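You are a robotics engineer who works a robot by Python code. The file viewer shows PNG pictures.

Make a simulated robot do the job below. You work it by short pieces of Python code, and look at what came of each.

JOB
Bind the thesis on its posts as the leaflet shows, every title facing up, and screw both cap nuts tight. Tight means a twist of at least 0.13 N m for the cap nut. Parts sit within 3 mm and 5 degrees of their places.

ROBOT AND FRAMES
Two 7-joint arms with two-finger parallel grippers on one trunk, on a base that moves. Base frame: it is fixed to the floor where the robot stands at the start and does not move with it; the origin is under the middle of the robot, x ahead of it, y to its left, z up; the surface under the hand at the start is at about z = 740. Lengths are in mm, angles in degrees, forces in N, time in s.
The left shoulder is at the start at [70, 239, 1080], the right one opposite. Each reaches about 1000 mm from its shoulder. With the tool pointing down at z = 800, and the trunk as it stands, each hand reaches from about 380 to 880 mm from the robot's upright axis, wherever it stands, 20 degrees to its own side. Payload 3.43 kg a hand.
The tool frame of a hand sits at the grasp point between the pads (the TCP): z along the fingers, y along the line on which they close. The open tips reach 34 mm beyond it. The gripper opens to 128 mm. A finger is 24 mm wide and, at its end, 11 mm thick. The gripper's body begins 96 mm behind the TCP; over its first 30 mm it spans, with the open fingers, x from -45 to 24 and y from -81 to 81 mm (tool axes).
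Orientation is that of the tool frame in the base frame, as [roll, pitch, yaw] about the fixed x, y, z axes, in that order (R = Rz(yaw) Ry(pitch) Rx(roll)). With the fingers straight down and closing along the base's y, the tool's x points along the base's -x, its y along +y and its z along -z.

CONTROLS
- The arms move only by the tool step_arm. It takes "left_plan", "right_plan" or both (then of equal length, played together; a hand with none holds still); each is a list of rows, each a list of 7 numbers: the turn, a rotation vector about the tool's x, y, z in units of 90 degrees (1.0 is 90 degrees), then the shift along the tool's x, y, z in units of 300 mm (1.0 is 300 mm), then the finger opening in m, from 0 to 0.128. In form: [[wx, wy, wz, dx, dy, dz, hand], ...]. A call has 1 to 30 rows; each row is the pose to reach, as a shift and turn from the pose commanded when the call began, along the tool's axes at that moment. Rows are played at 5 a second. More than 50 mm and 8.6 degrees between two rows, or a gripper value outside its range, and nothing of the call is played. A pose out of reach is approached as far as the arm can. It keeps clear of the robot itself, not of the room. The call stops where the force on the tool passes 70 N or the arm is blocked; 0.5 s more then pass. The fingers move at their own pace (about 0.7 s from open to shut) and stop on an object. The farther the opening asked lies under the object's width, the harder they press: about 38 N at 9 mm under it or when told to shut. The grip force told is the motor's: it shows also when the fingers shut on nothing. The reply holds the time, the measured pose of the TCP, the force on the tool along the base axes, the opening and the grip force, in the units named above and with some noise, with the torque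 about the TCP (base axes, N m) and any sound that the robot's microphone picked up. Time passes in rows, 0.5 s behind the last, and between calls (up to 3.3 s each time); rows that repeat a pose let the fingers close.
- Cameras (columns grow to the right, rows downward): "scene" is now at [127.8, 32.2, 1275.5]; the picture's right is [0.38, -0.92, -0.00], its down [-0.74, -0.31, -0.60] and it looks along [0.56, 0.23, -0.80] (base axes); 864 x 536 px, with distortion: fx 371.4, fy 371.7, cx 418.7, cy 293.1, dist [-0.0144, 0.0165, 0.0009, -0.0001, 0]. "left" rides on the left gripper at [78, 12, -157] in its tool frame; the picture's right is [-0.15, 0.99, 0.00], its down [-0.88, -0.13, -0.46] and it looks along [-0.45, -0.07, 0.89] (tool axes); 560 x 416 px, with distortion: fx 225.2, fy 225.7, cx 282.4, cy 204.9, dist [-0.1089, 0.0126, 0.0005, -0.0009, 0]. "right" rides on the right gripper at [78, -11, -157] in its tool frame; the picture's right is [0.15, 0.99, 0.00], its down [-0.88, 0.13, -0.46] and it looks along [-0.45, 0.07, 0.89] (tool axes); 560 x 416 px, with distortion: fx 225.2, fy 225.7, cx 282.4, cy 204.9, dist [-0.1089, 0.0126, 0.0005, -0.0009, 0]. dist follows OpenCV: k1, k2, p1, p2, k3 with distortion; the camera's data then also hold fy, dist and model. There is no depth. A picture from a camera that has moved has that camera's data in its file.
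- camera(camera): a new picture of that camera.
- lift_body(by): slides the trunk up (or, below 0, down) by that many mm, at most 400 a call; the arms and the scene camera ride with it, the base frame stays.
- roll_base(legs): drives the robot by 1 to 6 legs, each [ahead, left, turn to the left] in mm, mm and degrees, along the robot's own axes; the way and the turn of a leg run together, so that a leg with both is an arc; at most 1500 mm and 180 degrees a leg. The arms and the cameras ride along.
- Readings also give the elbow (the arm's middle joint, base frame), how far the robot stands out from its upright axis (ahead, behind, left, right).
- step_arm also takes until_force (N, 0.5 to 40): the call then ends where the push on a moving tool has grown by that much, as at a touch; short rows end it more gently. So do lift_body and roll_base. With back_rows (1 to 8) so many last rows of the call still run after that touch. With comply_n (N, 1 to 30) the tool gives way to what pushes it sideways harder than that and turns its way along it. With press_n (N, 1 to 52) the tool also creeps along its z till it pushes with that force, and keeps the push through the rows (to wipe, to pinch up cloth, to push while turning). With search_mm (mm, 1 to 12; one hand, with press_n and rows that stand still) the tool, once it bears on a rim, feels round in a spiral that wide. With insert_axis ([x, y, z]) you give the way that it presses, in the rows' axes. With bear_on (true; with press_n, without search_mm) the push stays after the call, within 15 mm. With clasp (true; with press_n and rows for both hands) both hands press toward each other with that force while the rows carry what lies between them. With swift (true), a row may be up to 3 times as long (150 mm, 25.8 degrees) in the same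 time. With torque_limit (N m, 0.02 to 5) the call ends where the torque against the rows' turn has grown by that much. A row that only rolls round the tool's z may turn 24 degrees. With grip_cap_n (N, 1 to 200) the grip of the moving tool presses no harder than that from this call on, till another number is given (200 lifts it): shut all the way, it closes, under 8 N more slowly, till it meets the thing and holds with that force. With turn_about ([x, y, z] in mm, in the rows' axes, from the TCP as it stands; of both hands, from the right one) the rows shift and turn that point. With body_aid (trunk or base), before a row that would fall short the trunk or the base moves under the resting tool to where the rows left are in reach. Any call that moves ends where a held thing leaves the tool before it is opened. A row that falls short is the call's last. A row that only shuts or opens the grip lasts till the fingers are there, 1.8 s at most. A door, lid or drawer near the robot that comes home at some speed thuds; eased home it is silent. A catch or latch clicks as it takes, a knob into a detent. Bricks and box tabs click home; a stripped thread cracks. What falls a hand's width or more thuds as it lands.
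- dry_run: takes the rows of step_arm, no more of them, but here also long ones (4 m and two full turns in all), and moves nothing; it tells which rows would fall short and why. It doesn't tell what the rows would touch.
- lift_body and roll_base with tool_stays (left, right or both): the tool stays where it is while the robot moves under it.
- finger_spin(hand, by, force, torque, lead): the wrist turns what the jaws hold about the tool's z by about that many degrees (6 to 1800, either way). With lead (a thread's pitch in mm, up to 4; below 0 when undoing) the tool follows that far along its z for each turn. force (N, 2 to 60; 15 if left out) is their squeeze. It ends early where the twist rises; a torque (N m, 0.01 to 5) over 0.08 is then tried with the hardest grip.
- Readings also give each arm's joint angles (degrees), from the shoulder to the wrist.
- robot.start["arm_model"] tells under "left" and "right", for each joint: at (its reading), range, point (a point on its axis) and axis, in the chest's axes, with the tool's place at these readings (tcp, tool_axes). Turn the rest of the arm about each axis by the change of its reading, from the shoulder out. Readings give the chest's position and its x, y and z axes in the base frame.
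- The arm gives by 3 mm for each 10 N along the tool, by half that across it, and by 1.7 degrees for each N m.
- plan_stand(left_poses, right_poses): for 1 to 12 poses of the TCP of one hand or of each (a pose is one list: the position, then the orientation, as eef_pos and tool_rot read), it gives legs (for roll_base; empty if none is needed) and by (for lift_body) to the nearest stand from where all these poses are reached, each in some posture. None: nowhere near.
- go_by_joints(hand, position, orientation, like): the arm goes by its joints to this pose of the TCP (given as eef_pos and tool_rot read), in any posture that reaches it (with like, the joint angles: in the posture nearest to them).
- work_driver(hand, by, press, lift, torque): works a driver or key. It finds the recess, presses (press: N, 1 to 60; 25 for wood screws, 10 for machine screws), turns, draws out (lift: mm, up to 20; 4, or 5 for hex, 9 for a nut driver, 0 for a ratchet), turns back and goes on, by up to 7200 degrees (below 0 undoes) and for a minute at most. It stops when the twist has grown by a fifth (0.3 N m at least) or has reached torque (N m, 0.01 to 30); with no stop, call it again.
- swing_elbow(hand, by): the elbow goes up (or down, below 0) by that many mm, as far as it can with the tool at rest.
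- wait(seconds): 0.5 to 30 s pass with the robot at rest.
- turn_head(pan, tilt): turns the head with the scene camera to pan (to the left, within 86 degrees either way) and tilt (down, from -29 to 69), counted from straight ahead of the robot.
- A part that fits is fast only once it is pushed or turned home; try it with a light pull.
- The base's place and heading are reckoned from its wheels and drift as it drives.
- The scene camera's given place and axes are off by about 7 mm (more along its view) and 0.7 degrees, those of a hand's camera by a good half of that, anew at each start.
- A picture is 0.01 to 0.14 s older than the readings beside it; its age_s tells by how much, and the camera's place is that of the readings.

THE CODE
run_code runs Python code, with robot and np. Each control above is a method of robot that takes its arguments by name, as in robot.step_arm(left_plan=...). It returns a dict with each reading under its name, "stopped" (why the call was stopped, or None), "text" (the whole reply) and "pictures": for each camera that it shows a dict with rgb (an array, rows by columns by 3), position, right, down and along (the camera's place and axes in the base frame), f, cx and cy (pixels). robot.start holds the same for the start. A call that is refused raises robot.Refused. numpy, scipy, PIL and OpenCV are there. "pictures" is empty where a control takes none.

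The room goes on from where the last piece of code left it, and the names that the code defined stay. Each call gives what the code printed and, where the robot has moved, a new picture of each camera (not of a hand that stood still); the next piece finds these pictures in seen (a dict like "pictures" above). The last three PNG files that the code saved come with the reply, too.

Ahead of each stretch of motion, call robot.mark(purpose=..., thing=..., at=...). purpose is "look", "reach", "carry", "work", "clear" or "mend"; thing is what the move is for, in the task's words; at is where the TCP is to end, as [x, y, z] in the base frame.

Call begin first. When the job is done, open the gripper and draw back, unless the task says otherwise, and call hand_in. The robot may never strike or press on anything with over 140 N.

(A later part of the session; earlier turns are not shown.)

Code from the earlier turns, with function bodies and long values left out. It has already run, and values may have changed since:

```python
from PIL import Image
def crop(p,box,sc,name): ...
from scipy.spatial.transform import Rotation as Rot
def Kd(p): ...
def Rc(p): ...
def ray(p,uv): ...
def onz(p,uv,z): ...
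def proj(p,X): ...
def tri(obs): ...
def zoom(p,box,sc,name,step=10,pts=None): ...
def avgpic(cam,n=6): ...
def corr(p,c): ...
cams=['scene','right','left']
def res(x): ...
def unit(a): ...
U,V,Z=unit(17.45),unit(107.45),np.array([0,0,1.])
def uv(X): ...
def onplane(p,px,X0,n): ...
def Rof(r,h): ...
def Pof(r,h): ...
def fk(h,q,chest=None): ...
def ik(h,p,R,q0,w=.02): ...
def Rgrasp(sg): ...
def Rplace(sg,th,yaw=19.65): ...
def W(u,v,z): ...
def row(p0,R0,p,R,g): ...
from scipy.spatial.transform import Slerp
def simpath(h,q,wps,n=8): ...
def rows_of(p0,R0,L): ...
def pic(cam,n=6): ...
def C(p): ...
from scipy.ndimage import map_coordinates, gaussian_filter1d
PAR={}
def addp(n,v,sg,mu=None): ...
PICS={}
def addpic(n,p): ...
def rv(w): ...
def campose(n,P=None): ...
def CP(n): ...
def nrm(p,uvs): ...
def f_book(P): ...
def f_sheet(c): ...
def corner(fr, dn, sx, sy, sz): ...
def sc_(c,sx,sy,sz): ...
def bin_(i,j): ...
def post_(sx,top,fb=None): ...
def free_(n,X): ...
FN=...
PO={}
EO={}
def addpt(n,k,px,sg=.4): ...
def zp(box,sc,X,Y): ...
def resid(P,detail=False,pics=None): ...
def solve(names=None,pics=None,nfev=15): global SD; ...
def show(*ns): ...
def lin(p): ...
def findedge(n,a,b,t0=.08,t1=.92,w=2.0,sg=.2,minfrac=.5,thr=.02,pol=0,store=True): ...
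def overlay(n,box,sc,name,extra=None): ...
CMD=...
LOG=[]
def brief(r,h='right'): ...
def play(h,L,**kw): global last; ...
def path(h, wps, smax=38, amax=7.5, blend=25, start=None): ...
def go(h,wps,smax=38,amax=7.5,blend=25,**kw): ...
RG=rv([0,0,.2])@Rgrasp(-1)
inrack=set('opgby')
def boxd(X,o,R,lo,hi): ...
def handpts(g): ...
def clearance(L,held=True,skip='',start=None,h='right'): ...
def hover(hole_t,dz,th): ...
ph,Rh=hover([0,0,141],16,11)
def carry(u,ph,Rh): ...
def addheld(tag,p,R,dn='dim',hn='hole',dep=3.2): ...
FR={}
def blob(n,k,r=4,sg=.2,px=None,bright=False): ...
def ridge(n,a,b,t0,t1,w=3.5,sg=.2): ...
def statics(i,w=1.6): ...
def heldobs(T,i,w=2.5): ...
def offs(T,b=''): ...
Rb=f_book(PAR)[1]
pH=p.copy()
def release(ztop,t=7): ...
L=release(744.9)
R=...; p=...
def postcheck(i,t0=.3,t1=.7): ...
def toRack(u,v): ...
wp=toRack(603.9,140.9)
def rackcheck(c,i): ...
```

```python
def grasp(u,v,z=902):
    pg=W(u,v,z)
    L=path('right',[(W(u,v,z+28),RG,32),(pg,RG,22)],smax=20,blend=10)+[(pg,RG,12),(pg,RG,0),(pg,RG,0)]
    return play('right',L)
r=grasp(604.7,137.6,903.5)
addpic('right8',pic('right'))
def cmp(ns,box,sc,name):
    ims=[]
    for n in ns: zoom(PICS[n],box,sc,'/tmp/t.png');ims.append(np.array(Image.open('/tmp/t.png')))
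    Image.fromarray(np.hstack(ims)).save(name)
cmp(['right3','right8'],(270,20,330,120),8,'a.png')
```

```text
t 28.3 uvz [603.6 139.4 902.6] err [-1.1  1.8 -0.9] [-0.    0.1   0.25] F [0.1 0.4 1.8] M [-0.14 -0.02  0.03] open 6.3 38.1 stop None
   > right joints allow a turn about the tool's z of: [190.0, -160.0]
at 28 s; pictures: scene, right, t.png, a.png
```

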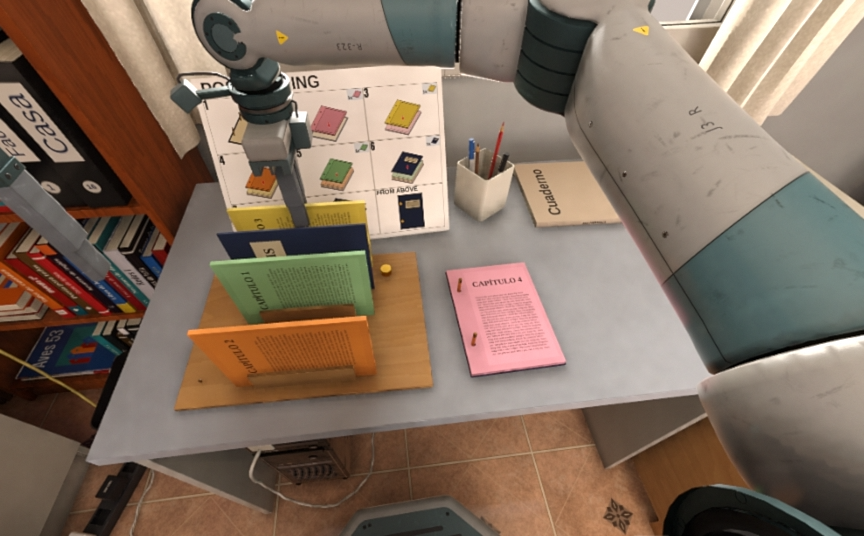

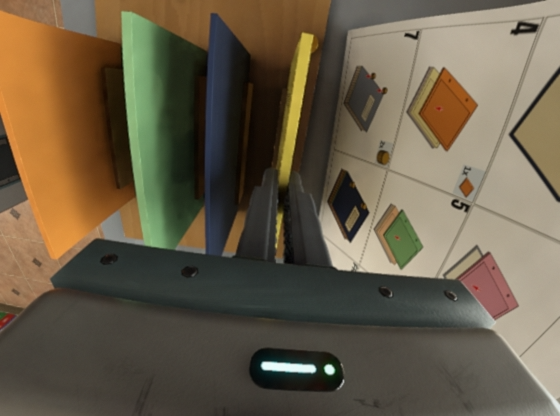

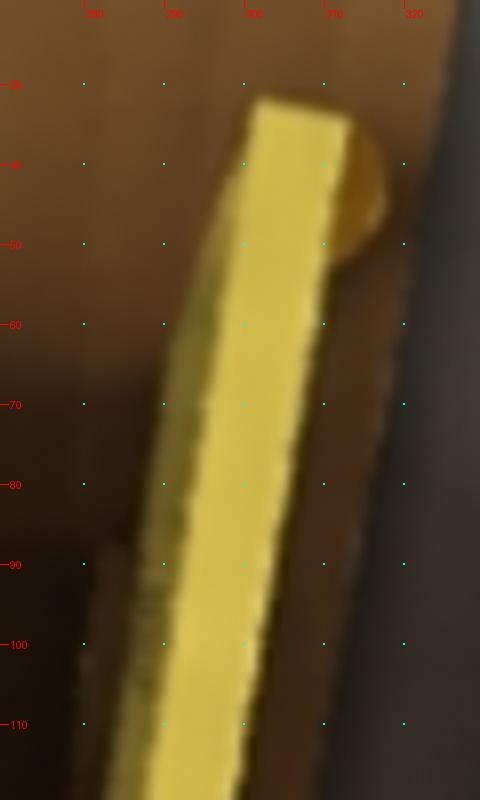

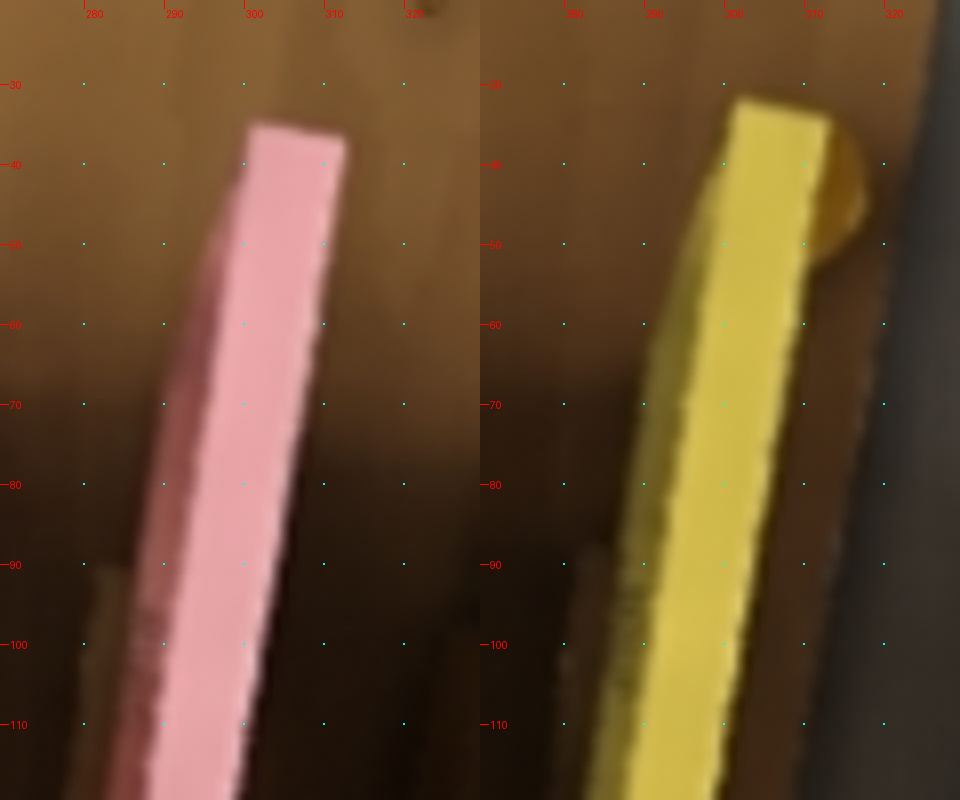

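```python
def cmp(ns,box,sc,name):
    ims=[]
    for n in ns: zoom(PICS[n],box,sc,name);ims.append(np.array(Image.open(name)))
    Image.fromarray(np.hstack(ims)).save(name)
def carry(u,v,ph,Rh):
    Rm=Slerp([0,1],Rot.from_matrix([RG,Rh]))
    return [(W(u,v,972),RG,0),(W(u,-85,985),RG,0),(W((u+2*ph@U)/3,-185,965),Rm(.5).as_matrix(),0),(ph+Z*40,Rh,0),(ph,Rh,0)]
ph=pH+Rb@np.array([-.5,2.2,-4])
wp=carry(604.7,137.6,ph,Rh);clearance(path('right',wp,smax=44,amax=8.2),skip='y')
robot.mark(purpose='carry',thing='yellow chapter',at=ph.tolist())
r=go('right',wp,smax=44,amax=8.2);inrack.discard('y')
print(r['right_joint angles'],uv(np.array(r['right_elbow'])))
def measure(T,i,dn='dim',hn='hole',take=True):
    if take:
        for c in cams: addpic(c+str(i),pic(c))
    addheld(T,*CMD['right'][:2],dn,hn);PAR['h_'+T]=PAR['h_P'].copy()
    ns=[c+str(i) for c in cams];vs=['d_'+n for n in ns]+['h_'+T]
    statics(i);heldobs(T,i,3.5);solve(vs,ns);heldobs(T,i,1.5)
    print('post',ridge('right%s'%i,'pFb','pFt',.45,.7,4.5))
    solve(vs,ns);show(*vs)
    for k,v in resid(PAR,True,ns).items():
        if np.abs(v).max()>.4 or 'h' in k[1] or k[1][0]=='p': print(k,v.round(2))
    offs(T)
    overlay(ns[0],(430,230,600,390),6,'a.png',[FN[T+'h'+d+'t'](PAR) for d in 'NF']);overlay(ns[1],(260,20,440,260),4,'b.png',[FN[k](PAR) for k in ['pFt','pFb','pNb',T+'hFm']]);overlay(ns[2],(0,130,130,260),6,'c.png',[FN[k](PAR) for k in ['pFt','pNt',T+'hFt',T+'hNt']])
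measure('Y',9)
```

```text
23 {'table': (14.7, 0), 'posts': (9.0, 22), 'cup': (95.1, 6), 'leaf': (89.2, 0), 'b': (27.7, 10), 'o': (139.0, 20), 'g': (64.1, 12)}
t 29.8 uvz [602.8  71.2 976.7] err [0. 0. 0.] [0. 0. 0.] F [ 0.7 -0.   0.6] M [-0.03 -0.   -0.01] open 0.0 28.9 stop stopped in row 4 (right hand): the held thing left the tool; the commanded pose is now the measured one
   > right joints allow a turn about the tool's z of: [210.0, -160.0]
   > stopped in row 4 (right hand): the held thing left the tool; the commanded pose is now the measured one
[105.9, 9.5, -92.5, 84.3, -74.6, 91.7, -12.7] [ 498.  -254.4 1197.7]
S None None None None (array([315.75, 239.3 ]), array([0.86, 2.51])) (array([378.95, 230.71]), array([-1.23, -1.59]))
R [1.42 1.08] None None
L None (array([162.32, 257.34]), array([0.36, 0.97])) (array([114.49, 260.28]), array([0.06, 1.38]))
chi2 101.2 n 26 it 4
S None None None None (array([315.66, 236.79]), array([0.18, 0.18])) (array([378.67, 230.71]), array([-1.47,  0.08]))
R [-0.05  0.05] None [-1.37 -1.24]
L None (array([162.34, 257.33]), array([-0.2 ,  0.82])) (array([114.66, 260.42]), array([0.24, 0.31]))
post (np.float64(0.01), np.float64(2.7))
chi2 62.2 n 29 it 5
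d_scene9 [ 0.11  0.02 -0.1   0.03  0.03  0.01] +- [0.25 0.23 0.29 0.03 0.03 0.04]
d_right9 [-0.1   0.01  0.01 -0.   -0.   -0.01] +- [0.25 0.3  0.3  0.04 0.03 0.04]
d_left9 [ 0.33  0.45  0.21 -0.02  0.06 -0.05] +- [0.28 0.22 0.27 0.03 0.03 0.04]
h_Y [ 2.29  0.61  2.55 -2.56  0.06  1.47] +- [0.83 0.47 0.3  0.11 0.16 0.3 ]
('scene9', 'YhFt') [-0.14 -0.65]
('scene9', 'YhNt') [ 1.48 -0.19]
('left9', 'YhFt') [ 0.28 -0.36]
('left9', 'YhNt') [ 0.06 -0.12]
('left9', 'gTBL', 'gTBR') [0.35 0.61]
('right9', 'pFb', 'pFt') [0.1]
t [array([190.4 , 126.9 ,  51.69]), array([ 85.23, 236.38,  48.7 ])]
m [array([194.04, 126.75,  51.86]), array([ 88.86, 236.24,  48.86])]
b [array([197.68, 126.61,  52.02]), array([ 92.5 , 236.09,  49.02])]
tilt [ -1.57 -86.99]
at 30 s; pictures: scene, right, a.png, b.png, c.png
```

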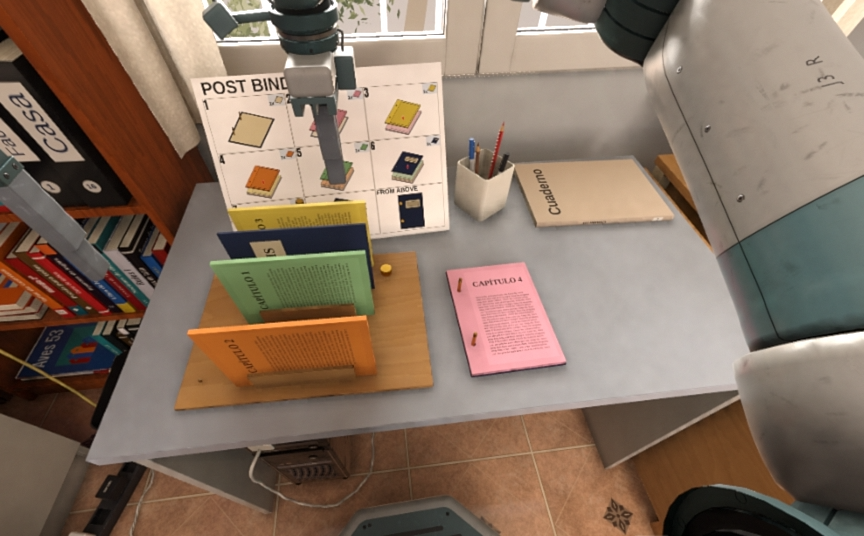

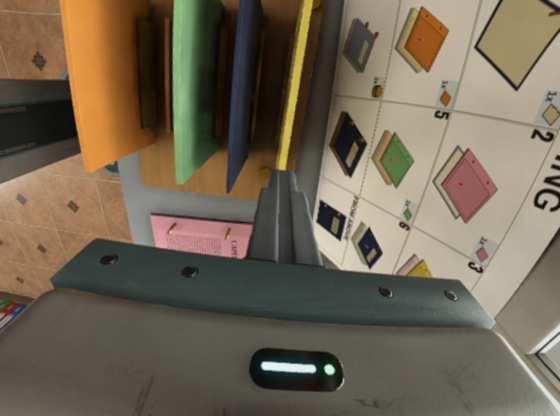

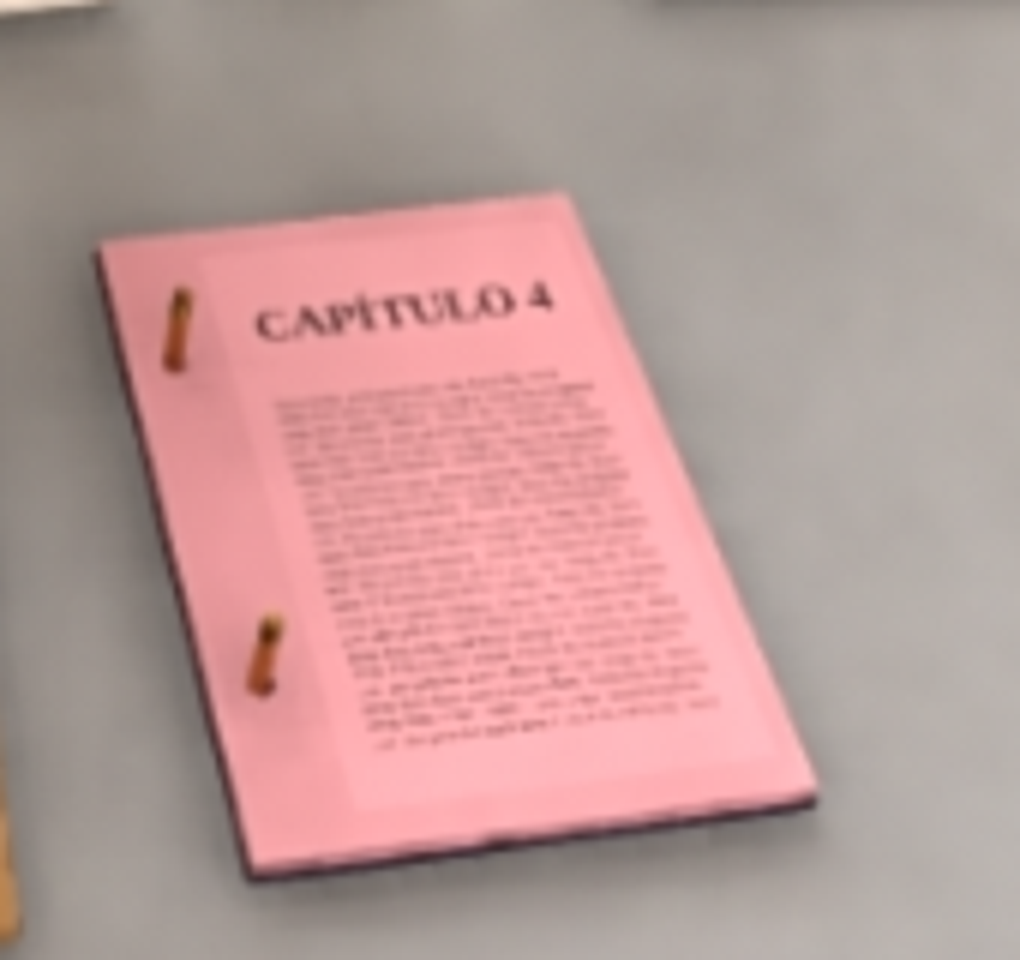

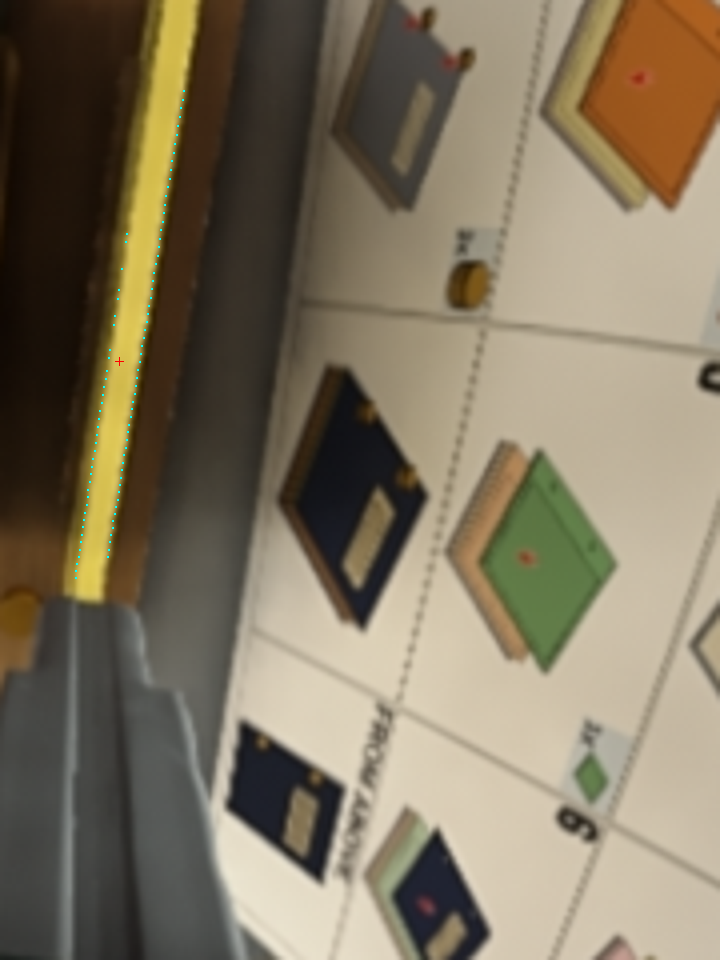

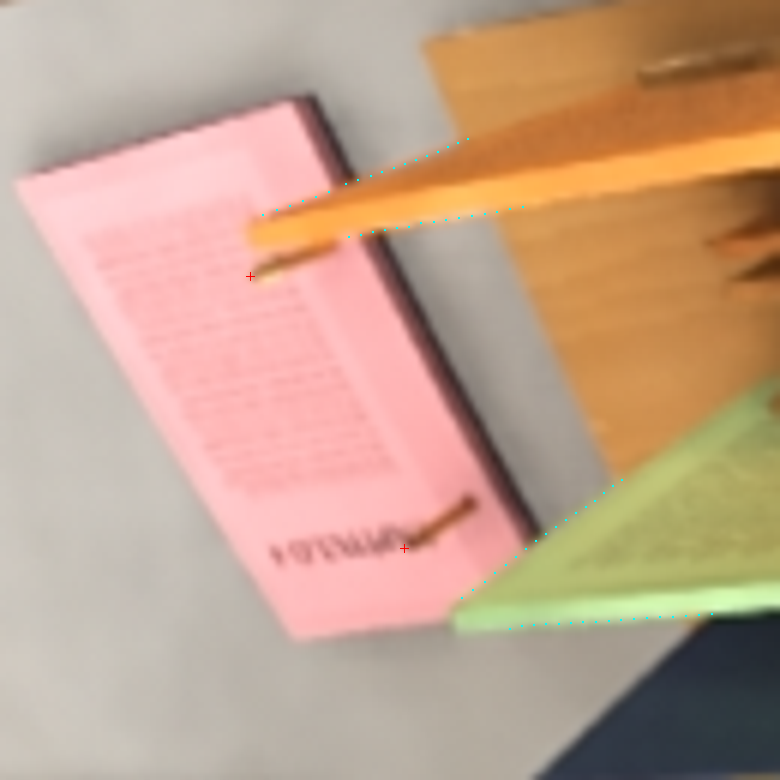

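```python
inrack.add('y')
for D in (PO,EO):
    for k in [k for k in D if k[0].endswith('9')]: D.pop(k)
for c in cams: PAR['d_'+c+'9'][:]=0
print(LOG[-1][2]['text']);print(LOG[-2][2]['text'])
cmp(['scene6','scene9'],(170,180,440,420),3,'a.png');cmp(['left6','left9'],(60,95,285,275),3.5,'b.png');zoom(PICS['right9'],(190,0,350,200),6,'c.png')
print([uv(p) for p,_,_ in path('right',wp,smax=44,amax=8.2,start=LOG[-2][1])[:5]])
```

```text
clock: 29.8
left_eef_pos: [283.2, 488.4, 1004.7]
left_tool_rot: [-179.8, -0.1, -159.6]
left_force: [-0.3, -0.5, -0.1]
left_moment: [-0.01, -0.01, -0.01]
left_opening: 128.0
left_finger_force: 0.1
left_joint angles: [87.5, 64.7, -56.2, 126.0, 108.8, -115.7, 65.2]
left_elbow: [46.2, 672.9, 1090.4]
right_eef_pos: [553.7, 248.7, 976.7]
right_tool_rot: [-180.0, 0.1, 107.8]
right_force: [0.7, 0.2, 0.6]
right_moment: [-0.03, -0.01, -0.01]
right_opening: 0.0
right_finger_force: 28.9
right_joint angles: [105.9, 9.5, -92.5, 84.3, -74.6, 91.7, -12.7]
right_elbow: [551.4, -93.3, 1197.7]
right joints allow a turn about the tool's z of: [210.0, -160.0]
trunk travel left (down, up): [-560.0, 380.0]
robot x, y, heading: [-0.4, 2.9, 20.4]
stands out: [672.0, 299.0, 700.0, 342.0]
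chest position: [3.2, 4.8, 1079.8]
chest axes: [[0.9377, 0.3474, -0.0039], [-0.3474, 0.9377, -0.0023], [0.0029, 0.0035, 1.0]]
head pan, tilt: [-8.0, 53.0]
stopped in row 4 (right hand): the held thing left the tool; the commanded pose is now the measured one
clock: 28.3
left_eef_pos: [283.2, 487.6, 1005.9]
left_tool_rot: [-179.9, -0.1, -159.7]
left_force: [0.7, 0.9, 0.6]
left_mean force: [0.17, 0.19, 0.15]
left_moment: [-0.02, 0.01, 0.02]
left_opening: 128.0
left_finger_force: 0.0
left_joint angles: [87.5, 64.6, -56.2, 126.0, 108.8, -115.7, 65.4]
left_elbow: [48.4, 672.7, 1087.9]
right_eef_pos: [534.0, 314.0, 902.6]
right_tool_rot: [-179.9, 0.0, 107.9]
right_force: [0.0, 0.4, 1.8]
right_mean force: [0.32, 0.3, 0.69]
right_moment: [-0.13, -0.06, 0.03]
right_opening: 6.3
right_finger_force: 38.1
right_joint angles: [99.8, 0.7, -94.9, 77.3, -79.5, 87.4, -11.5]
right_elbow: [535.4, -28.8, 1151.9]
right joints allow a turn about the tool's z of: [190.0, -160.0]
trunk travel left (down, up): [-560.0, 380.0]
robot x, y, heading: [-0.4, 2.9, 20.4]
stands out: [676.0, 299.0, 699.0, 299.0]
chest position: [3.3, 4.5, 1080.3]
chest axes: [[0.9378, 0.3472, -0.0039], [-0.3472, 0.9378, -0.0021], [0.003, 0.0033, 1.0]]
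head pan, tilt: [-8.0, 53.0]
[array([604.7, 137.6, 922.3]), array([604.7, 134.7, 961.7]), array([604.7, 102.5, 974. ]), array([604.7,  59.7, 976.5]), array([604.7,  17. , 979. ])]
at 30 s; pictures: a.png, b.png, c.png
```

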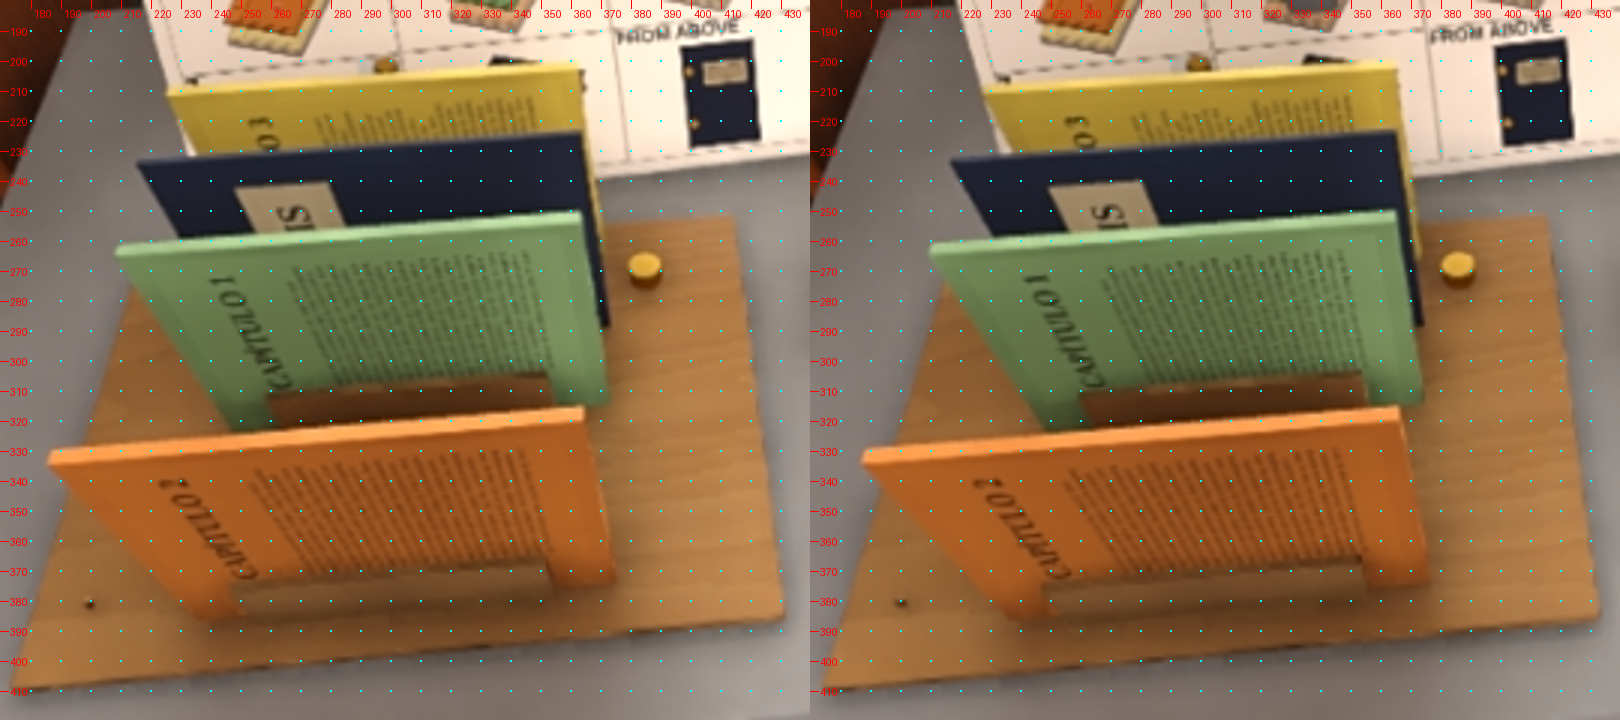

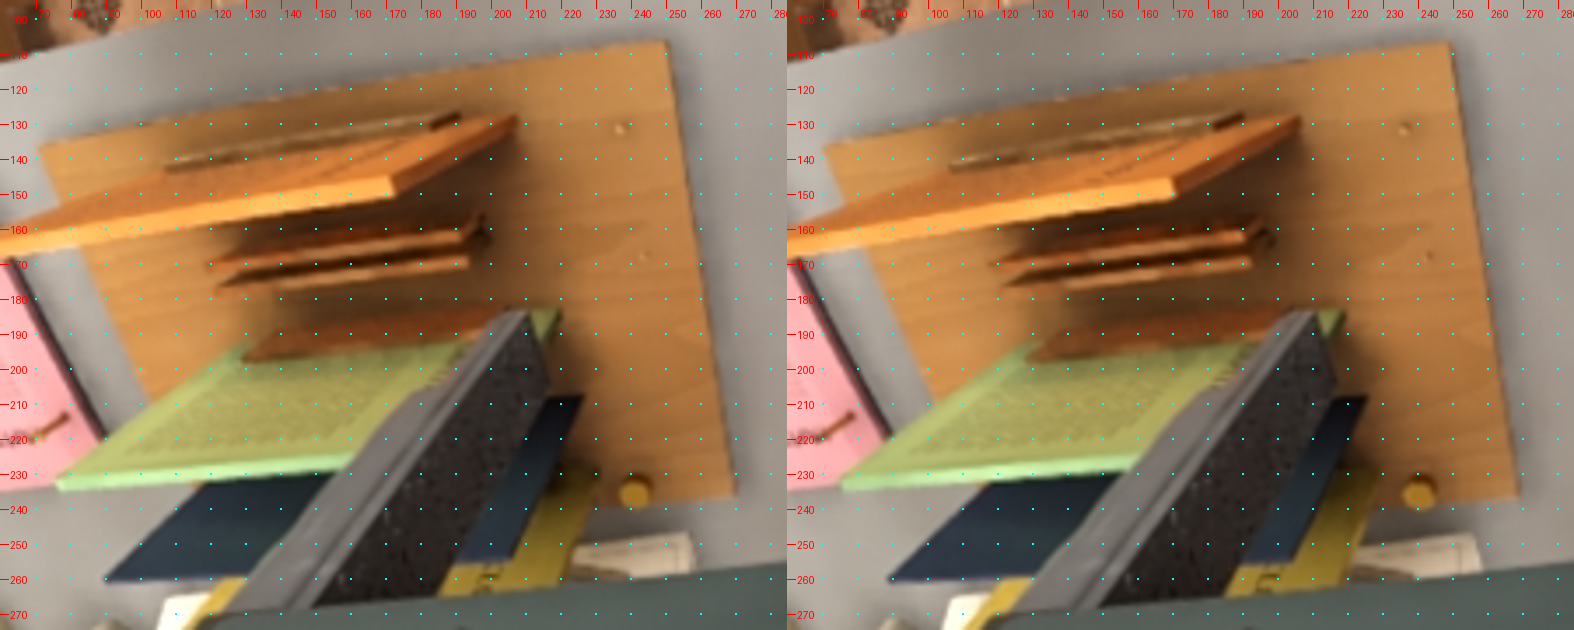

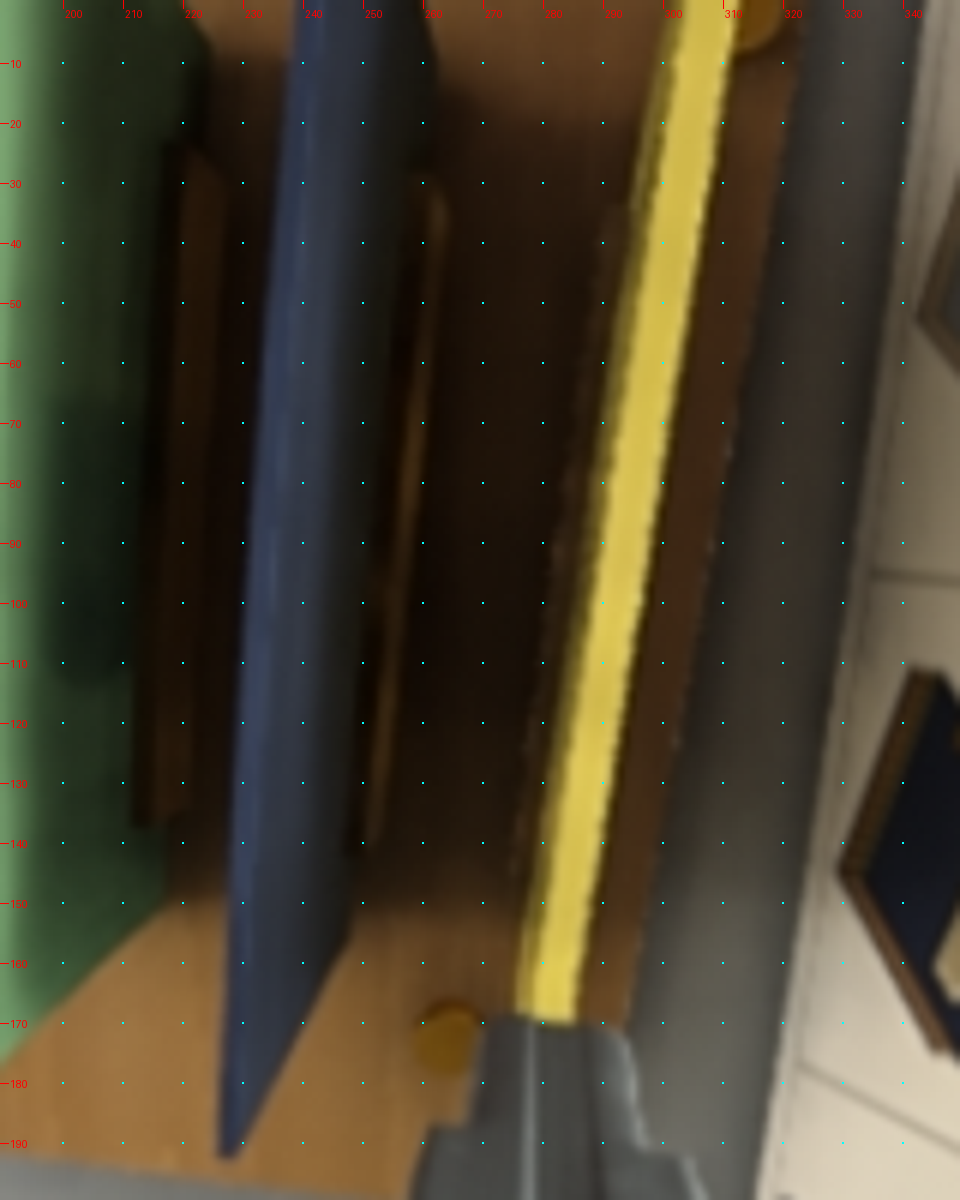

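```python
robot.mark(purpose='mend',thing='yellow chapter',at=W(603.7,139.5,902).tolist())
pg=W(603.7,139.3,902)
L=path('right',[(W(603.7,130,965),RG,34),(W(603.7,139.3,940),RG,34),(pg,RG,24)],smax=30,blend=12)+[(pg,RG,12),(pg,RG,0),(pg,RG,0),(pg,RG,0)]
L=[(p,R,34 if i<3 else g) for i,(p,R,g) in enumerate(L)]
print([(uv(p),g) for p,R,g in L])
r=play('right',L);print(r.get('right_mean force'))
addpic('right10',pic('right'))
r=play('right',[(pg+Z*d,RG,0) for d in (3,7,12,17,22,27,32,37,42,47)],until_force=10)
addpic('right11',pic('right'))
cmp(['right3','right10','right11'],(270,20,330,120),7,'a.png')
```

```text
[(array([603.1,  88.9, 973.2]), 34), (array([603.5, 118.2, 967.3]), 34), (array([603.7, 135.9, 949. ]), 34), (array([603.7, 139.3, 919.9]), np.float64(28.705882352941178)), (array([603.7, 139.3, 902. ]), np.float64(24.0)), (array([603.7, 139.3, 902. ]), 12), (array([603.7, 139.3, 902. ]), 0), (array([603.7, 139.3, 902. ]), 0), (array([603.7, 139.3, 902. ]), 0)]
t 32.4 uvz [604.4 138.5 900.5] err [ 0.7 -0.8 -1.5] [-0.2  -0.1   0.25] F [ 0.5 -0.6  1.2] M [ 0.05 -0.   -0.03] open 6.1 38.6 stop None
   > right joints allow a turn about the tool's z of: [190.0, -160.0]
[0.01, -0.11, -0.12]
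t 34.9 uvz [602.8 136.7 947.7] err [-0.9 -2.6 -1.3] [-0.4  -0.1   0.05] F [ 0.3  0.2 -2. ] M [0.   0.01 0.  ] open 6.1 37.8 stop None
   > right joints allow a turn about the tool's z of: [210.0, -160.0]
at 35 s; pictures: scene, right, a.png
```

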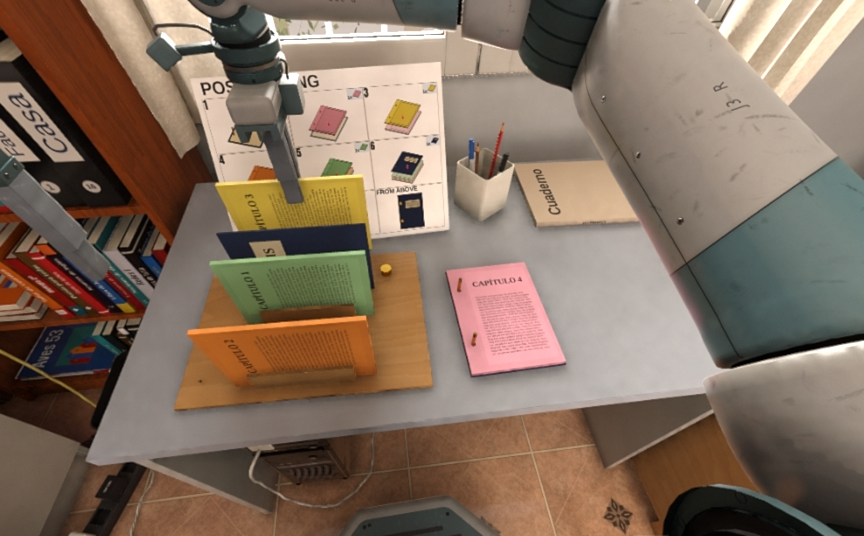

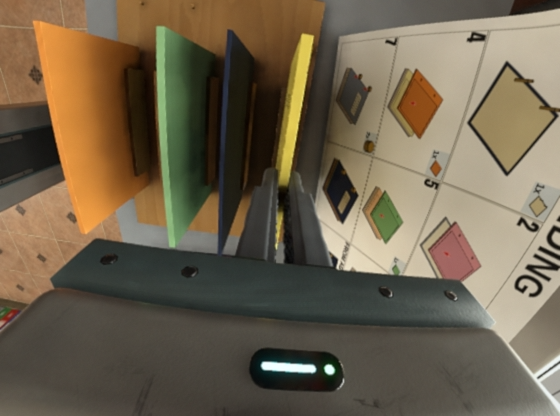

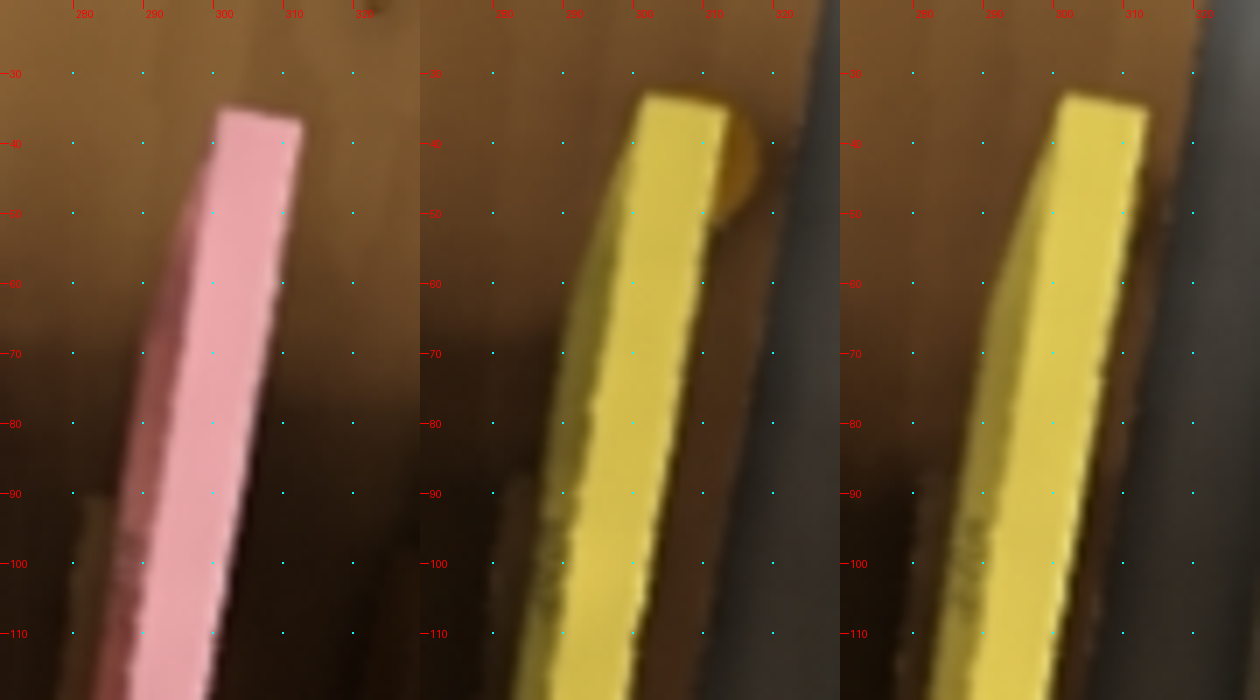

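```python
CMD['right'][0]=CMD['right'][0]+W(.6,-3.2,0);CMD['right'][1]=rv(-.22*U-.12*V)@CMD['right'][1]
ph=pH+Rb@np.array([0,2.8,-3])
wp=carry(604.3,136,ph,Rh);wp[0]=(W(604.3,130,972),RG,0)
robot.mark(purpose='carry',thing='yellow chapter',at=ph.tolist())
r=go('right',wp,smax=38,amax=8.0)
if r and not r['stopped']:
    inrack.discard('y');print(r['right_joint angles'],uv(np.array(r['right_elbow'])));measure('Y',12)
```

```text
t 40.9 uvz [ 476.8 -251.2  821.6] err [-2.2  2.9 -1.7] [ 0.3   0.11 -0.  ] F [ 0.7  0.9 -1.4] M [-0.13 -0.    0.  ] open 6.1 38.3 stop None
   > right joints allow a turn about the tool's z of: [210.0, -160.0]
[61.1, 75.8, -89.6, 105.8, -11.4, 55.0, -22.4] [ 222.6 -638.5 1014. ]
S [-0.32  0.27] [1.92 2.62] [1.96 2.67] [0.12 0.69] (array([456.94, 272.81]), array([-1.8, -0. ])) (array([471.41, 327.65]), array([-2.41, -0.15]))
R [-2.09 -1.64] [1.12 1.11] [-0.26  0.03]
L [-0.17  0.11] (array([ 64.6 , 224.15]), array([ 2.27, -0.38])) (array([ 38.07, 178.04]), array([ 2.97, -0.18]))
chi2 20.1 n 38 it 4
S [-0.06  0.03] [-0.   -0.17] [0.29 0.19] [0.06 0.01] (array([456.94, 272.81]), array([-0.  ,  0.01])) (array([471.41, 327.65]), array([ 0.15, -0.05]))
R [-0.02  0.  ] [ 0.12 -0.19] [0.01 0.16]
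L [0.07 0.01] (array([ 64.6 , 224.15]), array([-0.07, -0.13])) (array([ 38.07, 178.04]), array([0.15, 0.01]))
code19:30: RuntimeWarning: invalid value encountered in divide
  wv=np.linalg.norm(pr-bg,axis=2)*((bg-pr).sum(2)>0);wv=wv/wv.max(1,keepdims=True);wd=(wv>.5).sum(1)*.1;wv=np.clip(wv,.25,.7)-.25
post (np.float64(nan), np.float64(0.0))
chi2 nan n 39 it 14
d_scene12 [nan nan nan nan nan nan] +- [nan nan nan nan nan nan]
d_right12 [nan nan nan nan nan nan] +- [nan nan nan nan nan nan]
d_left12 [nan nan nan nan nan nan] +- [nan nan nan nan nan nan]
h_Y [nan nan nan nan nan nan] +- [nan nan nan nan nan nan]
('scene12', 'YhFt') [nan nan]
('scene12', 'YhNt') [nan nan]
('left12', 'YhFt') [nan nan]
('left12', 'YhNt') [nan nan]
('right12', 'pFb', 'pFt') [nan]
t [array([nan, nan, nan]), array([nan, nan, nan])]
m [array([nan, nan, nan]), array([nan, nan, nan])]
b [array([nan, nan, nan]), array([nan, nan, nan])]
tilt [nan nan]
Traceback (most recent call last):
  File "code25", line 25, in measure
    overlay(ns[0],(430,230,600,390),6,'a.png',[FN[T+'h'+d+'t'](PAR) for d in 'NF']);overlay(ns[1],(260,20,440,260),4,'b.png',[FN[k](PAR) for k in ['pFt','pFb','pNb',T+'hFm']]);overlay(ns[2],(0,130,130,260),6,'c.png',[FN[k](PAR) for k in ['pFt','pNt',T+'hFt',T+'hNt']])
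    ~~~~~~~^^^^^^^^^^^^^^^^^^^^^^^^^^^^^^^^^^^^^^^^^^^^^^^^^^^^^^^^^^^^^^^^^^^^^^^^
  File "code12", line 33, in overlay
    for q in proj(CP(n),extra): x,y=T(q);d.line([x-4,y,x+4,y],fill='red');d.line([x,y-4,x,y+4],fill='red')
             ~~~~^^^^^^^^^^^^^
  File "code2", line 17, in proj
    Xc=(X-p['position'])@Rc(p)
                         ~~^^^
  File "code2", line 8, in Rc
    u,s,vt=np.linalg.svd(M); return u@vt
           ~~~~~~~~~~~~~^^^
numpy.linalg.LinAlgError: SVD did not converge
at 41 s; pictures: scene, right
```

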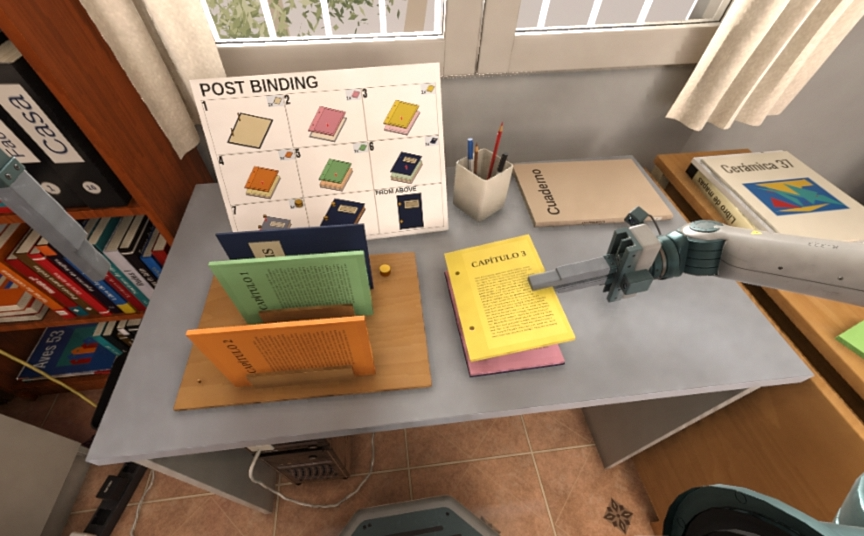

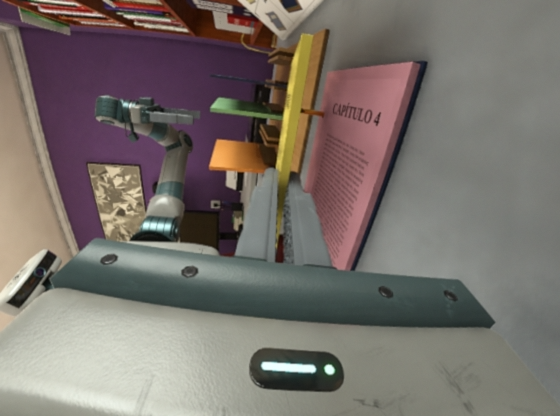

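```python
def ridge(n,a,b,t0,t1,w=3.5,sg=.2):
    p=CP(n);img=lin(PICS[n]);A,B=FN[a](PAR),FN[b](PAR);ts=np.linspace(t0,t1,12)
    q=proj(p,A+np.outer(ts,B-A));d=q[-1]-q[0];d/=np.linalg.norm(d);nn=np.array([-d[1],d[0]]);ss=np.arange(-w,w+.01,.1);off=0
    for it in range(3):
        G=q[:,None]+nn*(ss+off)[None,:,None]
        pr=np.stack([map_coordinates(img[...,c],[G[...,1],G[...,0]],order=3) for c in range(3)],-1)
        bg=pr[:,:1]+(pr[:,-1:]-pr[:,:1])*np.linspace(0,1,len(ss))[None,:,None]
        wv=np.linalg.norm(pr-bg,axis=2);wv=wv/wv.max(1,keepdims=True);wd=(wv>.5).sum(1)*.1;wv=np.clip(wv,.25,.7)-.25
        off+=np.nanmedian((wv*ss).sum(1)/wv.sum(1))
    EO[(n,a,b)]=(nrm(PICS[n],[q[6]+nn*off]),sg,q+nn*off);return round(float(off),2),float(np.median(wd).round(1))
def measure(T,i,dn='dim',hn='hole',take=True,tr=(.25,.45),init=None):
    ns=[c+str(i) for c in cams];vs=['d_'+n for n in ns]+['h_'+T]
    for c,n in zip(cams,ns):
        if take: addpic(n,pic(c))
        addp('d_'+n,PAR['d_'+c+'4'].copy(),[.4,.4,.4,.06,.06,.06] if c=='right' else [.2,.2,.2,.03,.03,.03])
    for D in (PO,EO):
        for k in [k for k in D if k[0] in ns]: D.pop(k)
    # start from the pink chapter's place relative to the hand camera
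    o4,R4=campose('right4');o1,R1=campose(ns[1]);oP,RP=FR['P'](PAR);M=R1@R4.T
    Rt=M@RP@np.array([[1,0,0],[0,0,1],[0,-1,0.]])
    addheld(T,o1+M@(oP-o4),Rt,dn,hn,0)
    if init is not None: PAR['h_'+T]=np.array(init,float)
    statics(i);heldobs(T,i,3);solve(vs,ns);heldobs(T,i,1.5)
    if tr: print('post',ridge(ns[1],'pFb','pFt',*tr,4.5))
    solve(vs,ns);show(*vs)
    for k,v in resid(PAR,True,ns).items():
        if np.abs(v).max()>.4 or 'h' in k[1] or k[1][0]=='p': print(k,v.round(2))
    offs(T)
    overlay(ns[0],(430,230,600,390),6,'a.png',[FN[T+'h'+d+'t'](PAR) for d in 'NF']);overlay(ns[1],(260,20,440,200),5,'b.png',[FN[k](PAR) for k in ['pFt','pFb','pNb',T+'hFm']]);overlay(ns[2],(0,130,130,260),6,'c.png',[FN[k](PAR) for k in ['pFt','pNt',T+'hFt',T+'hNt']])
measure('Y',12,take=False)
```

```text
S [1.01 1.41] [-0.08  0.37] [0.34 0.86] [1.53 1.95] (array([456.94, 272.81]), array([-0.46, -1.48])) (array([471.41, 327.65]), array([-0.93, -1.73]))
R [-0.19 -0.11] [-1.97 -2.33] [0.01 0.17]
L [1.05 1.29] (array([ 64.6 , 224.15]), array([1.31, 1.07])) (array([ 38.07, 178.04]), array([1.91, 1.35]))
chi2 25.2 n 38 it 3
S [-0.01  0.09] [-0.04 -0.26] [0.31 0.2 ] [0.06 0.01] (array([456.94, 272.81]), array([-0.04, -0.03])) (array([471.41, 327.65]), array([ 0.14, -0.07]))
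R [-0.03 -0.02] [ 0.29 -0.09] [-0.01  0.13]
L [0.09 0.03] (array([ 64.6 , 224.15]), array([-0.02, -0.12])) (array([ 38.07, 178.04]), array([ 0.13, -0.  ]))
post (-0.57, 4.2)
chi2 27.5 n 39 it 1
d_scene12 [-0.09  0.02  0.05 -0.   -0.01  0.02] +- [0.18 0.16 0.19 0.02 0.02 0.03]
d_right12 [ 0.48 -0.41 -0.34  0.02  0.11 -0.02] +- [0.32 0.29 0.35 0.05 0.05 0.06]
d_left12 [-0.    0.35 -0.27 -0.02 -0.04 -0.03] +- [0.19 0.16 0.19 0.03 0.02 0.02]
h_Y [ 2.16  0.68 -0.14  0.04 -0.02 -0.41] +- [0.22 0.29 0.33 0.11 0.12 0.1 ]
('scene12', 'YhFt') [0.04 0.04]
('scene12', 'YhNt') [-0.1   0.06]
('left12', 'YhFt') [0.05 0.16]
('left12', 'YhNt') [-0.18  0.04]
('left12', 'gTBL', 'gTBR') [0.17 0.41]
('right12', 'pFb', 'pFt') [-0.19]
t [array([ 0.76,  5.12, 14.23]), array([ 0.76,  4.52, 13.89])]
m [array([ 0.75,  4.43, 10.65]), array([ 0.74,  3.83, 10.32])]
b [array([0.73, 3.73, 7.08]), array([0.73, 3.13, 6.74])]
tilt [ -0.18 -11.  ]
at 41 s; pictures: a.png, b.png, c.png
```

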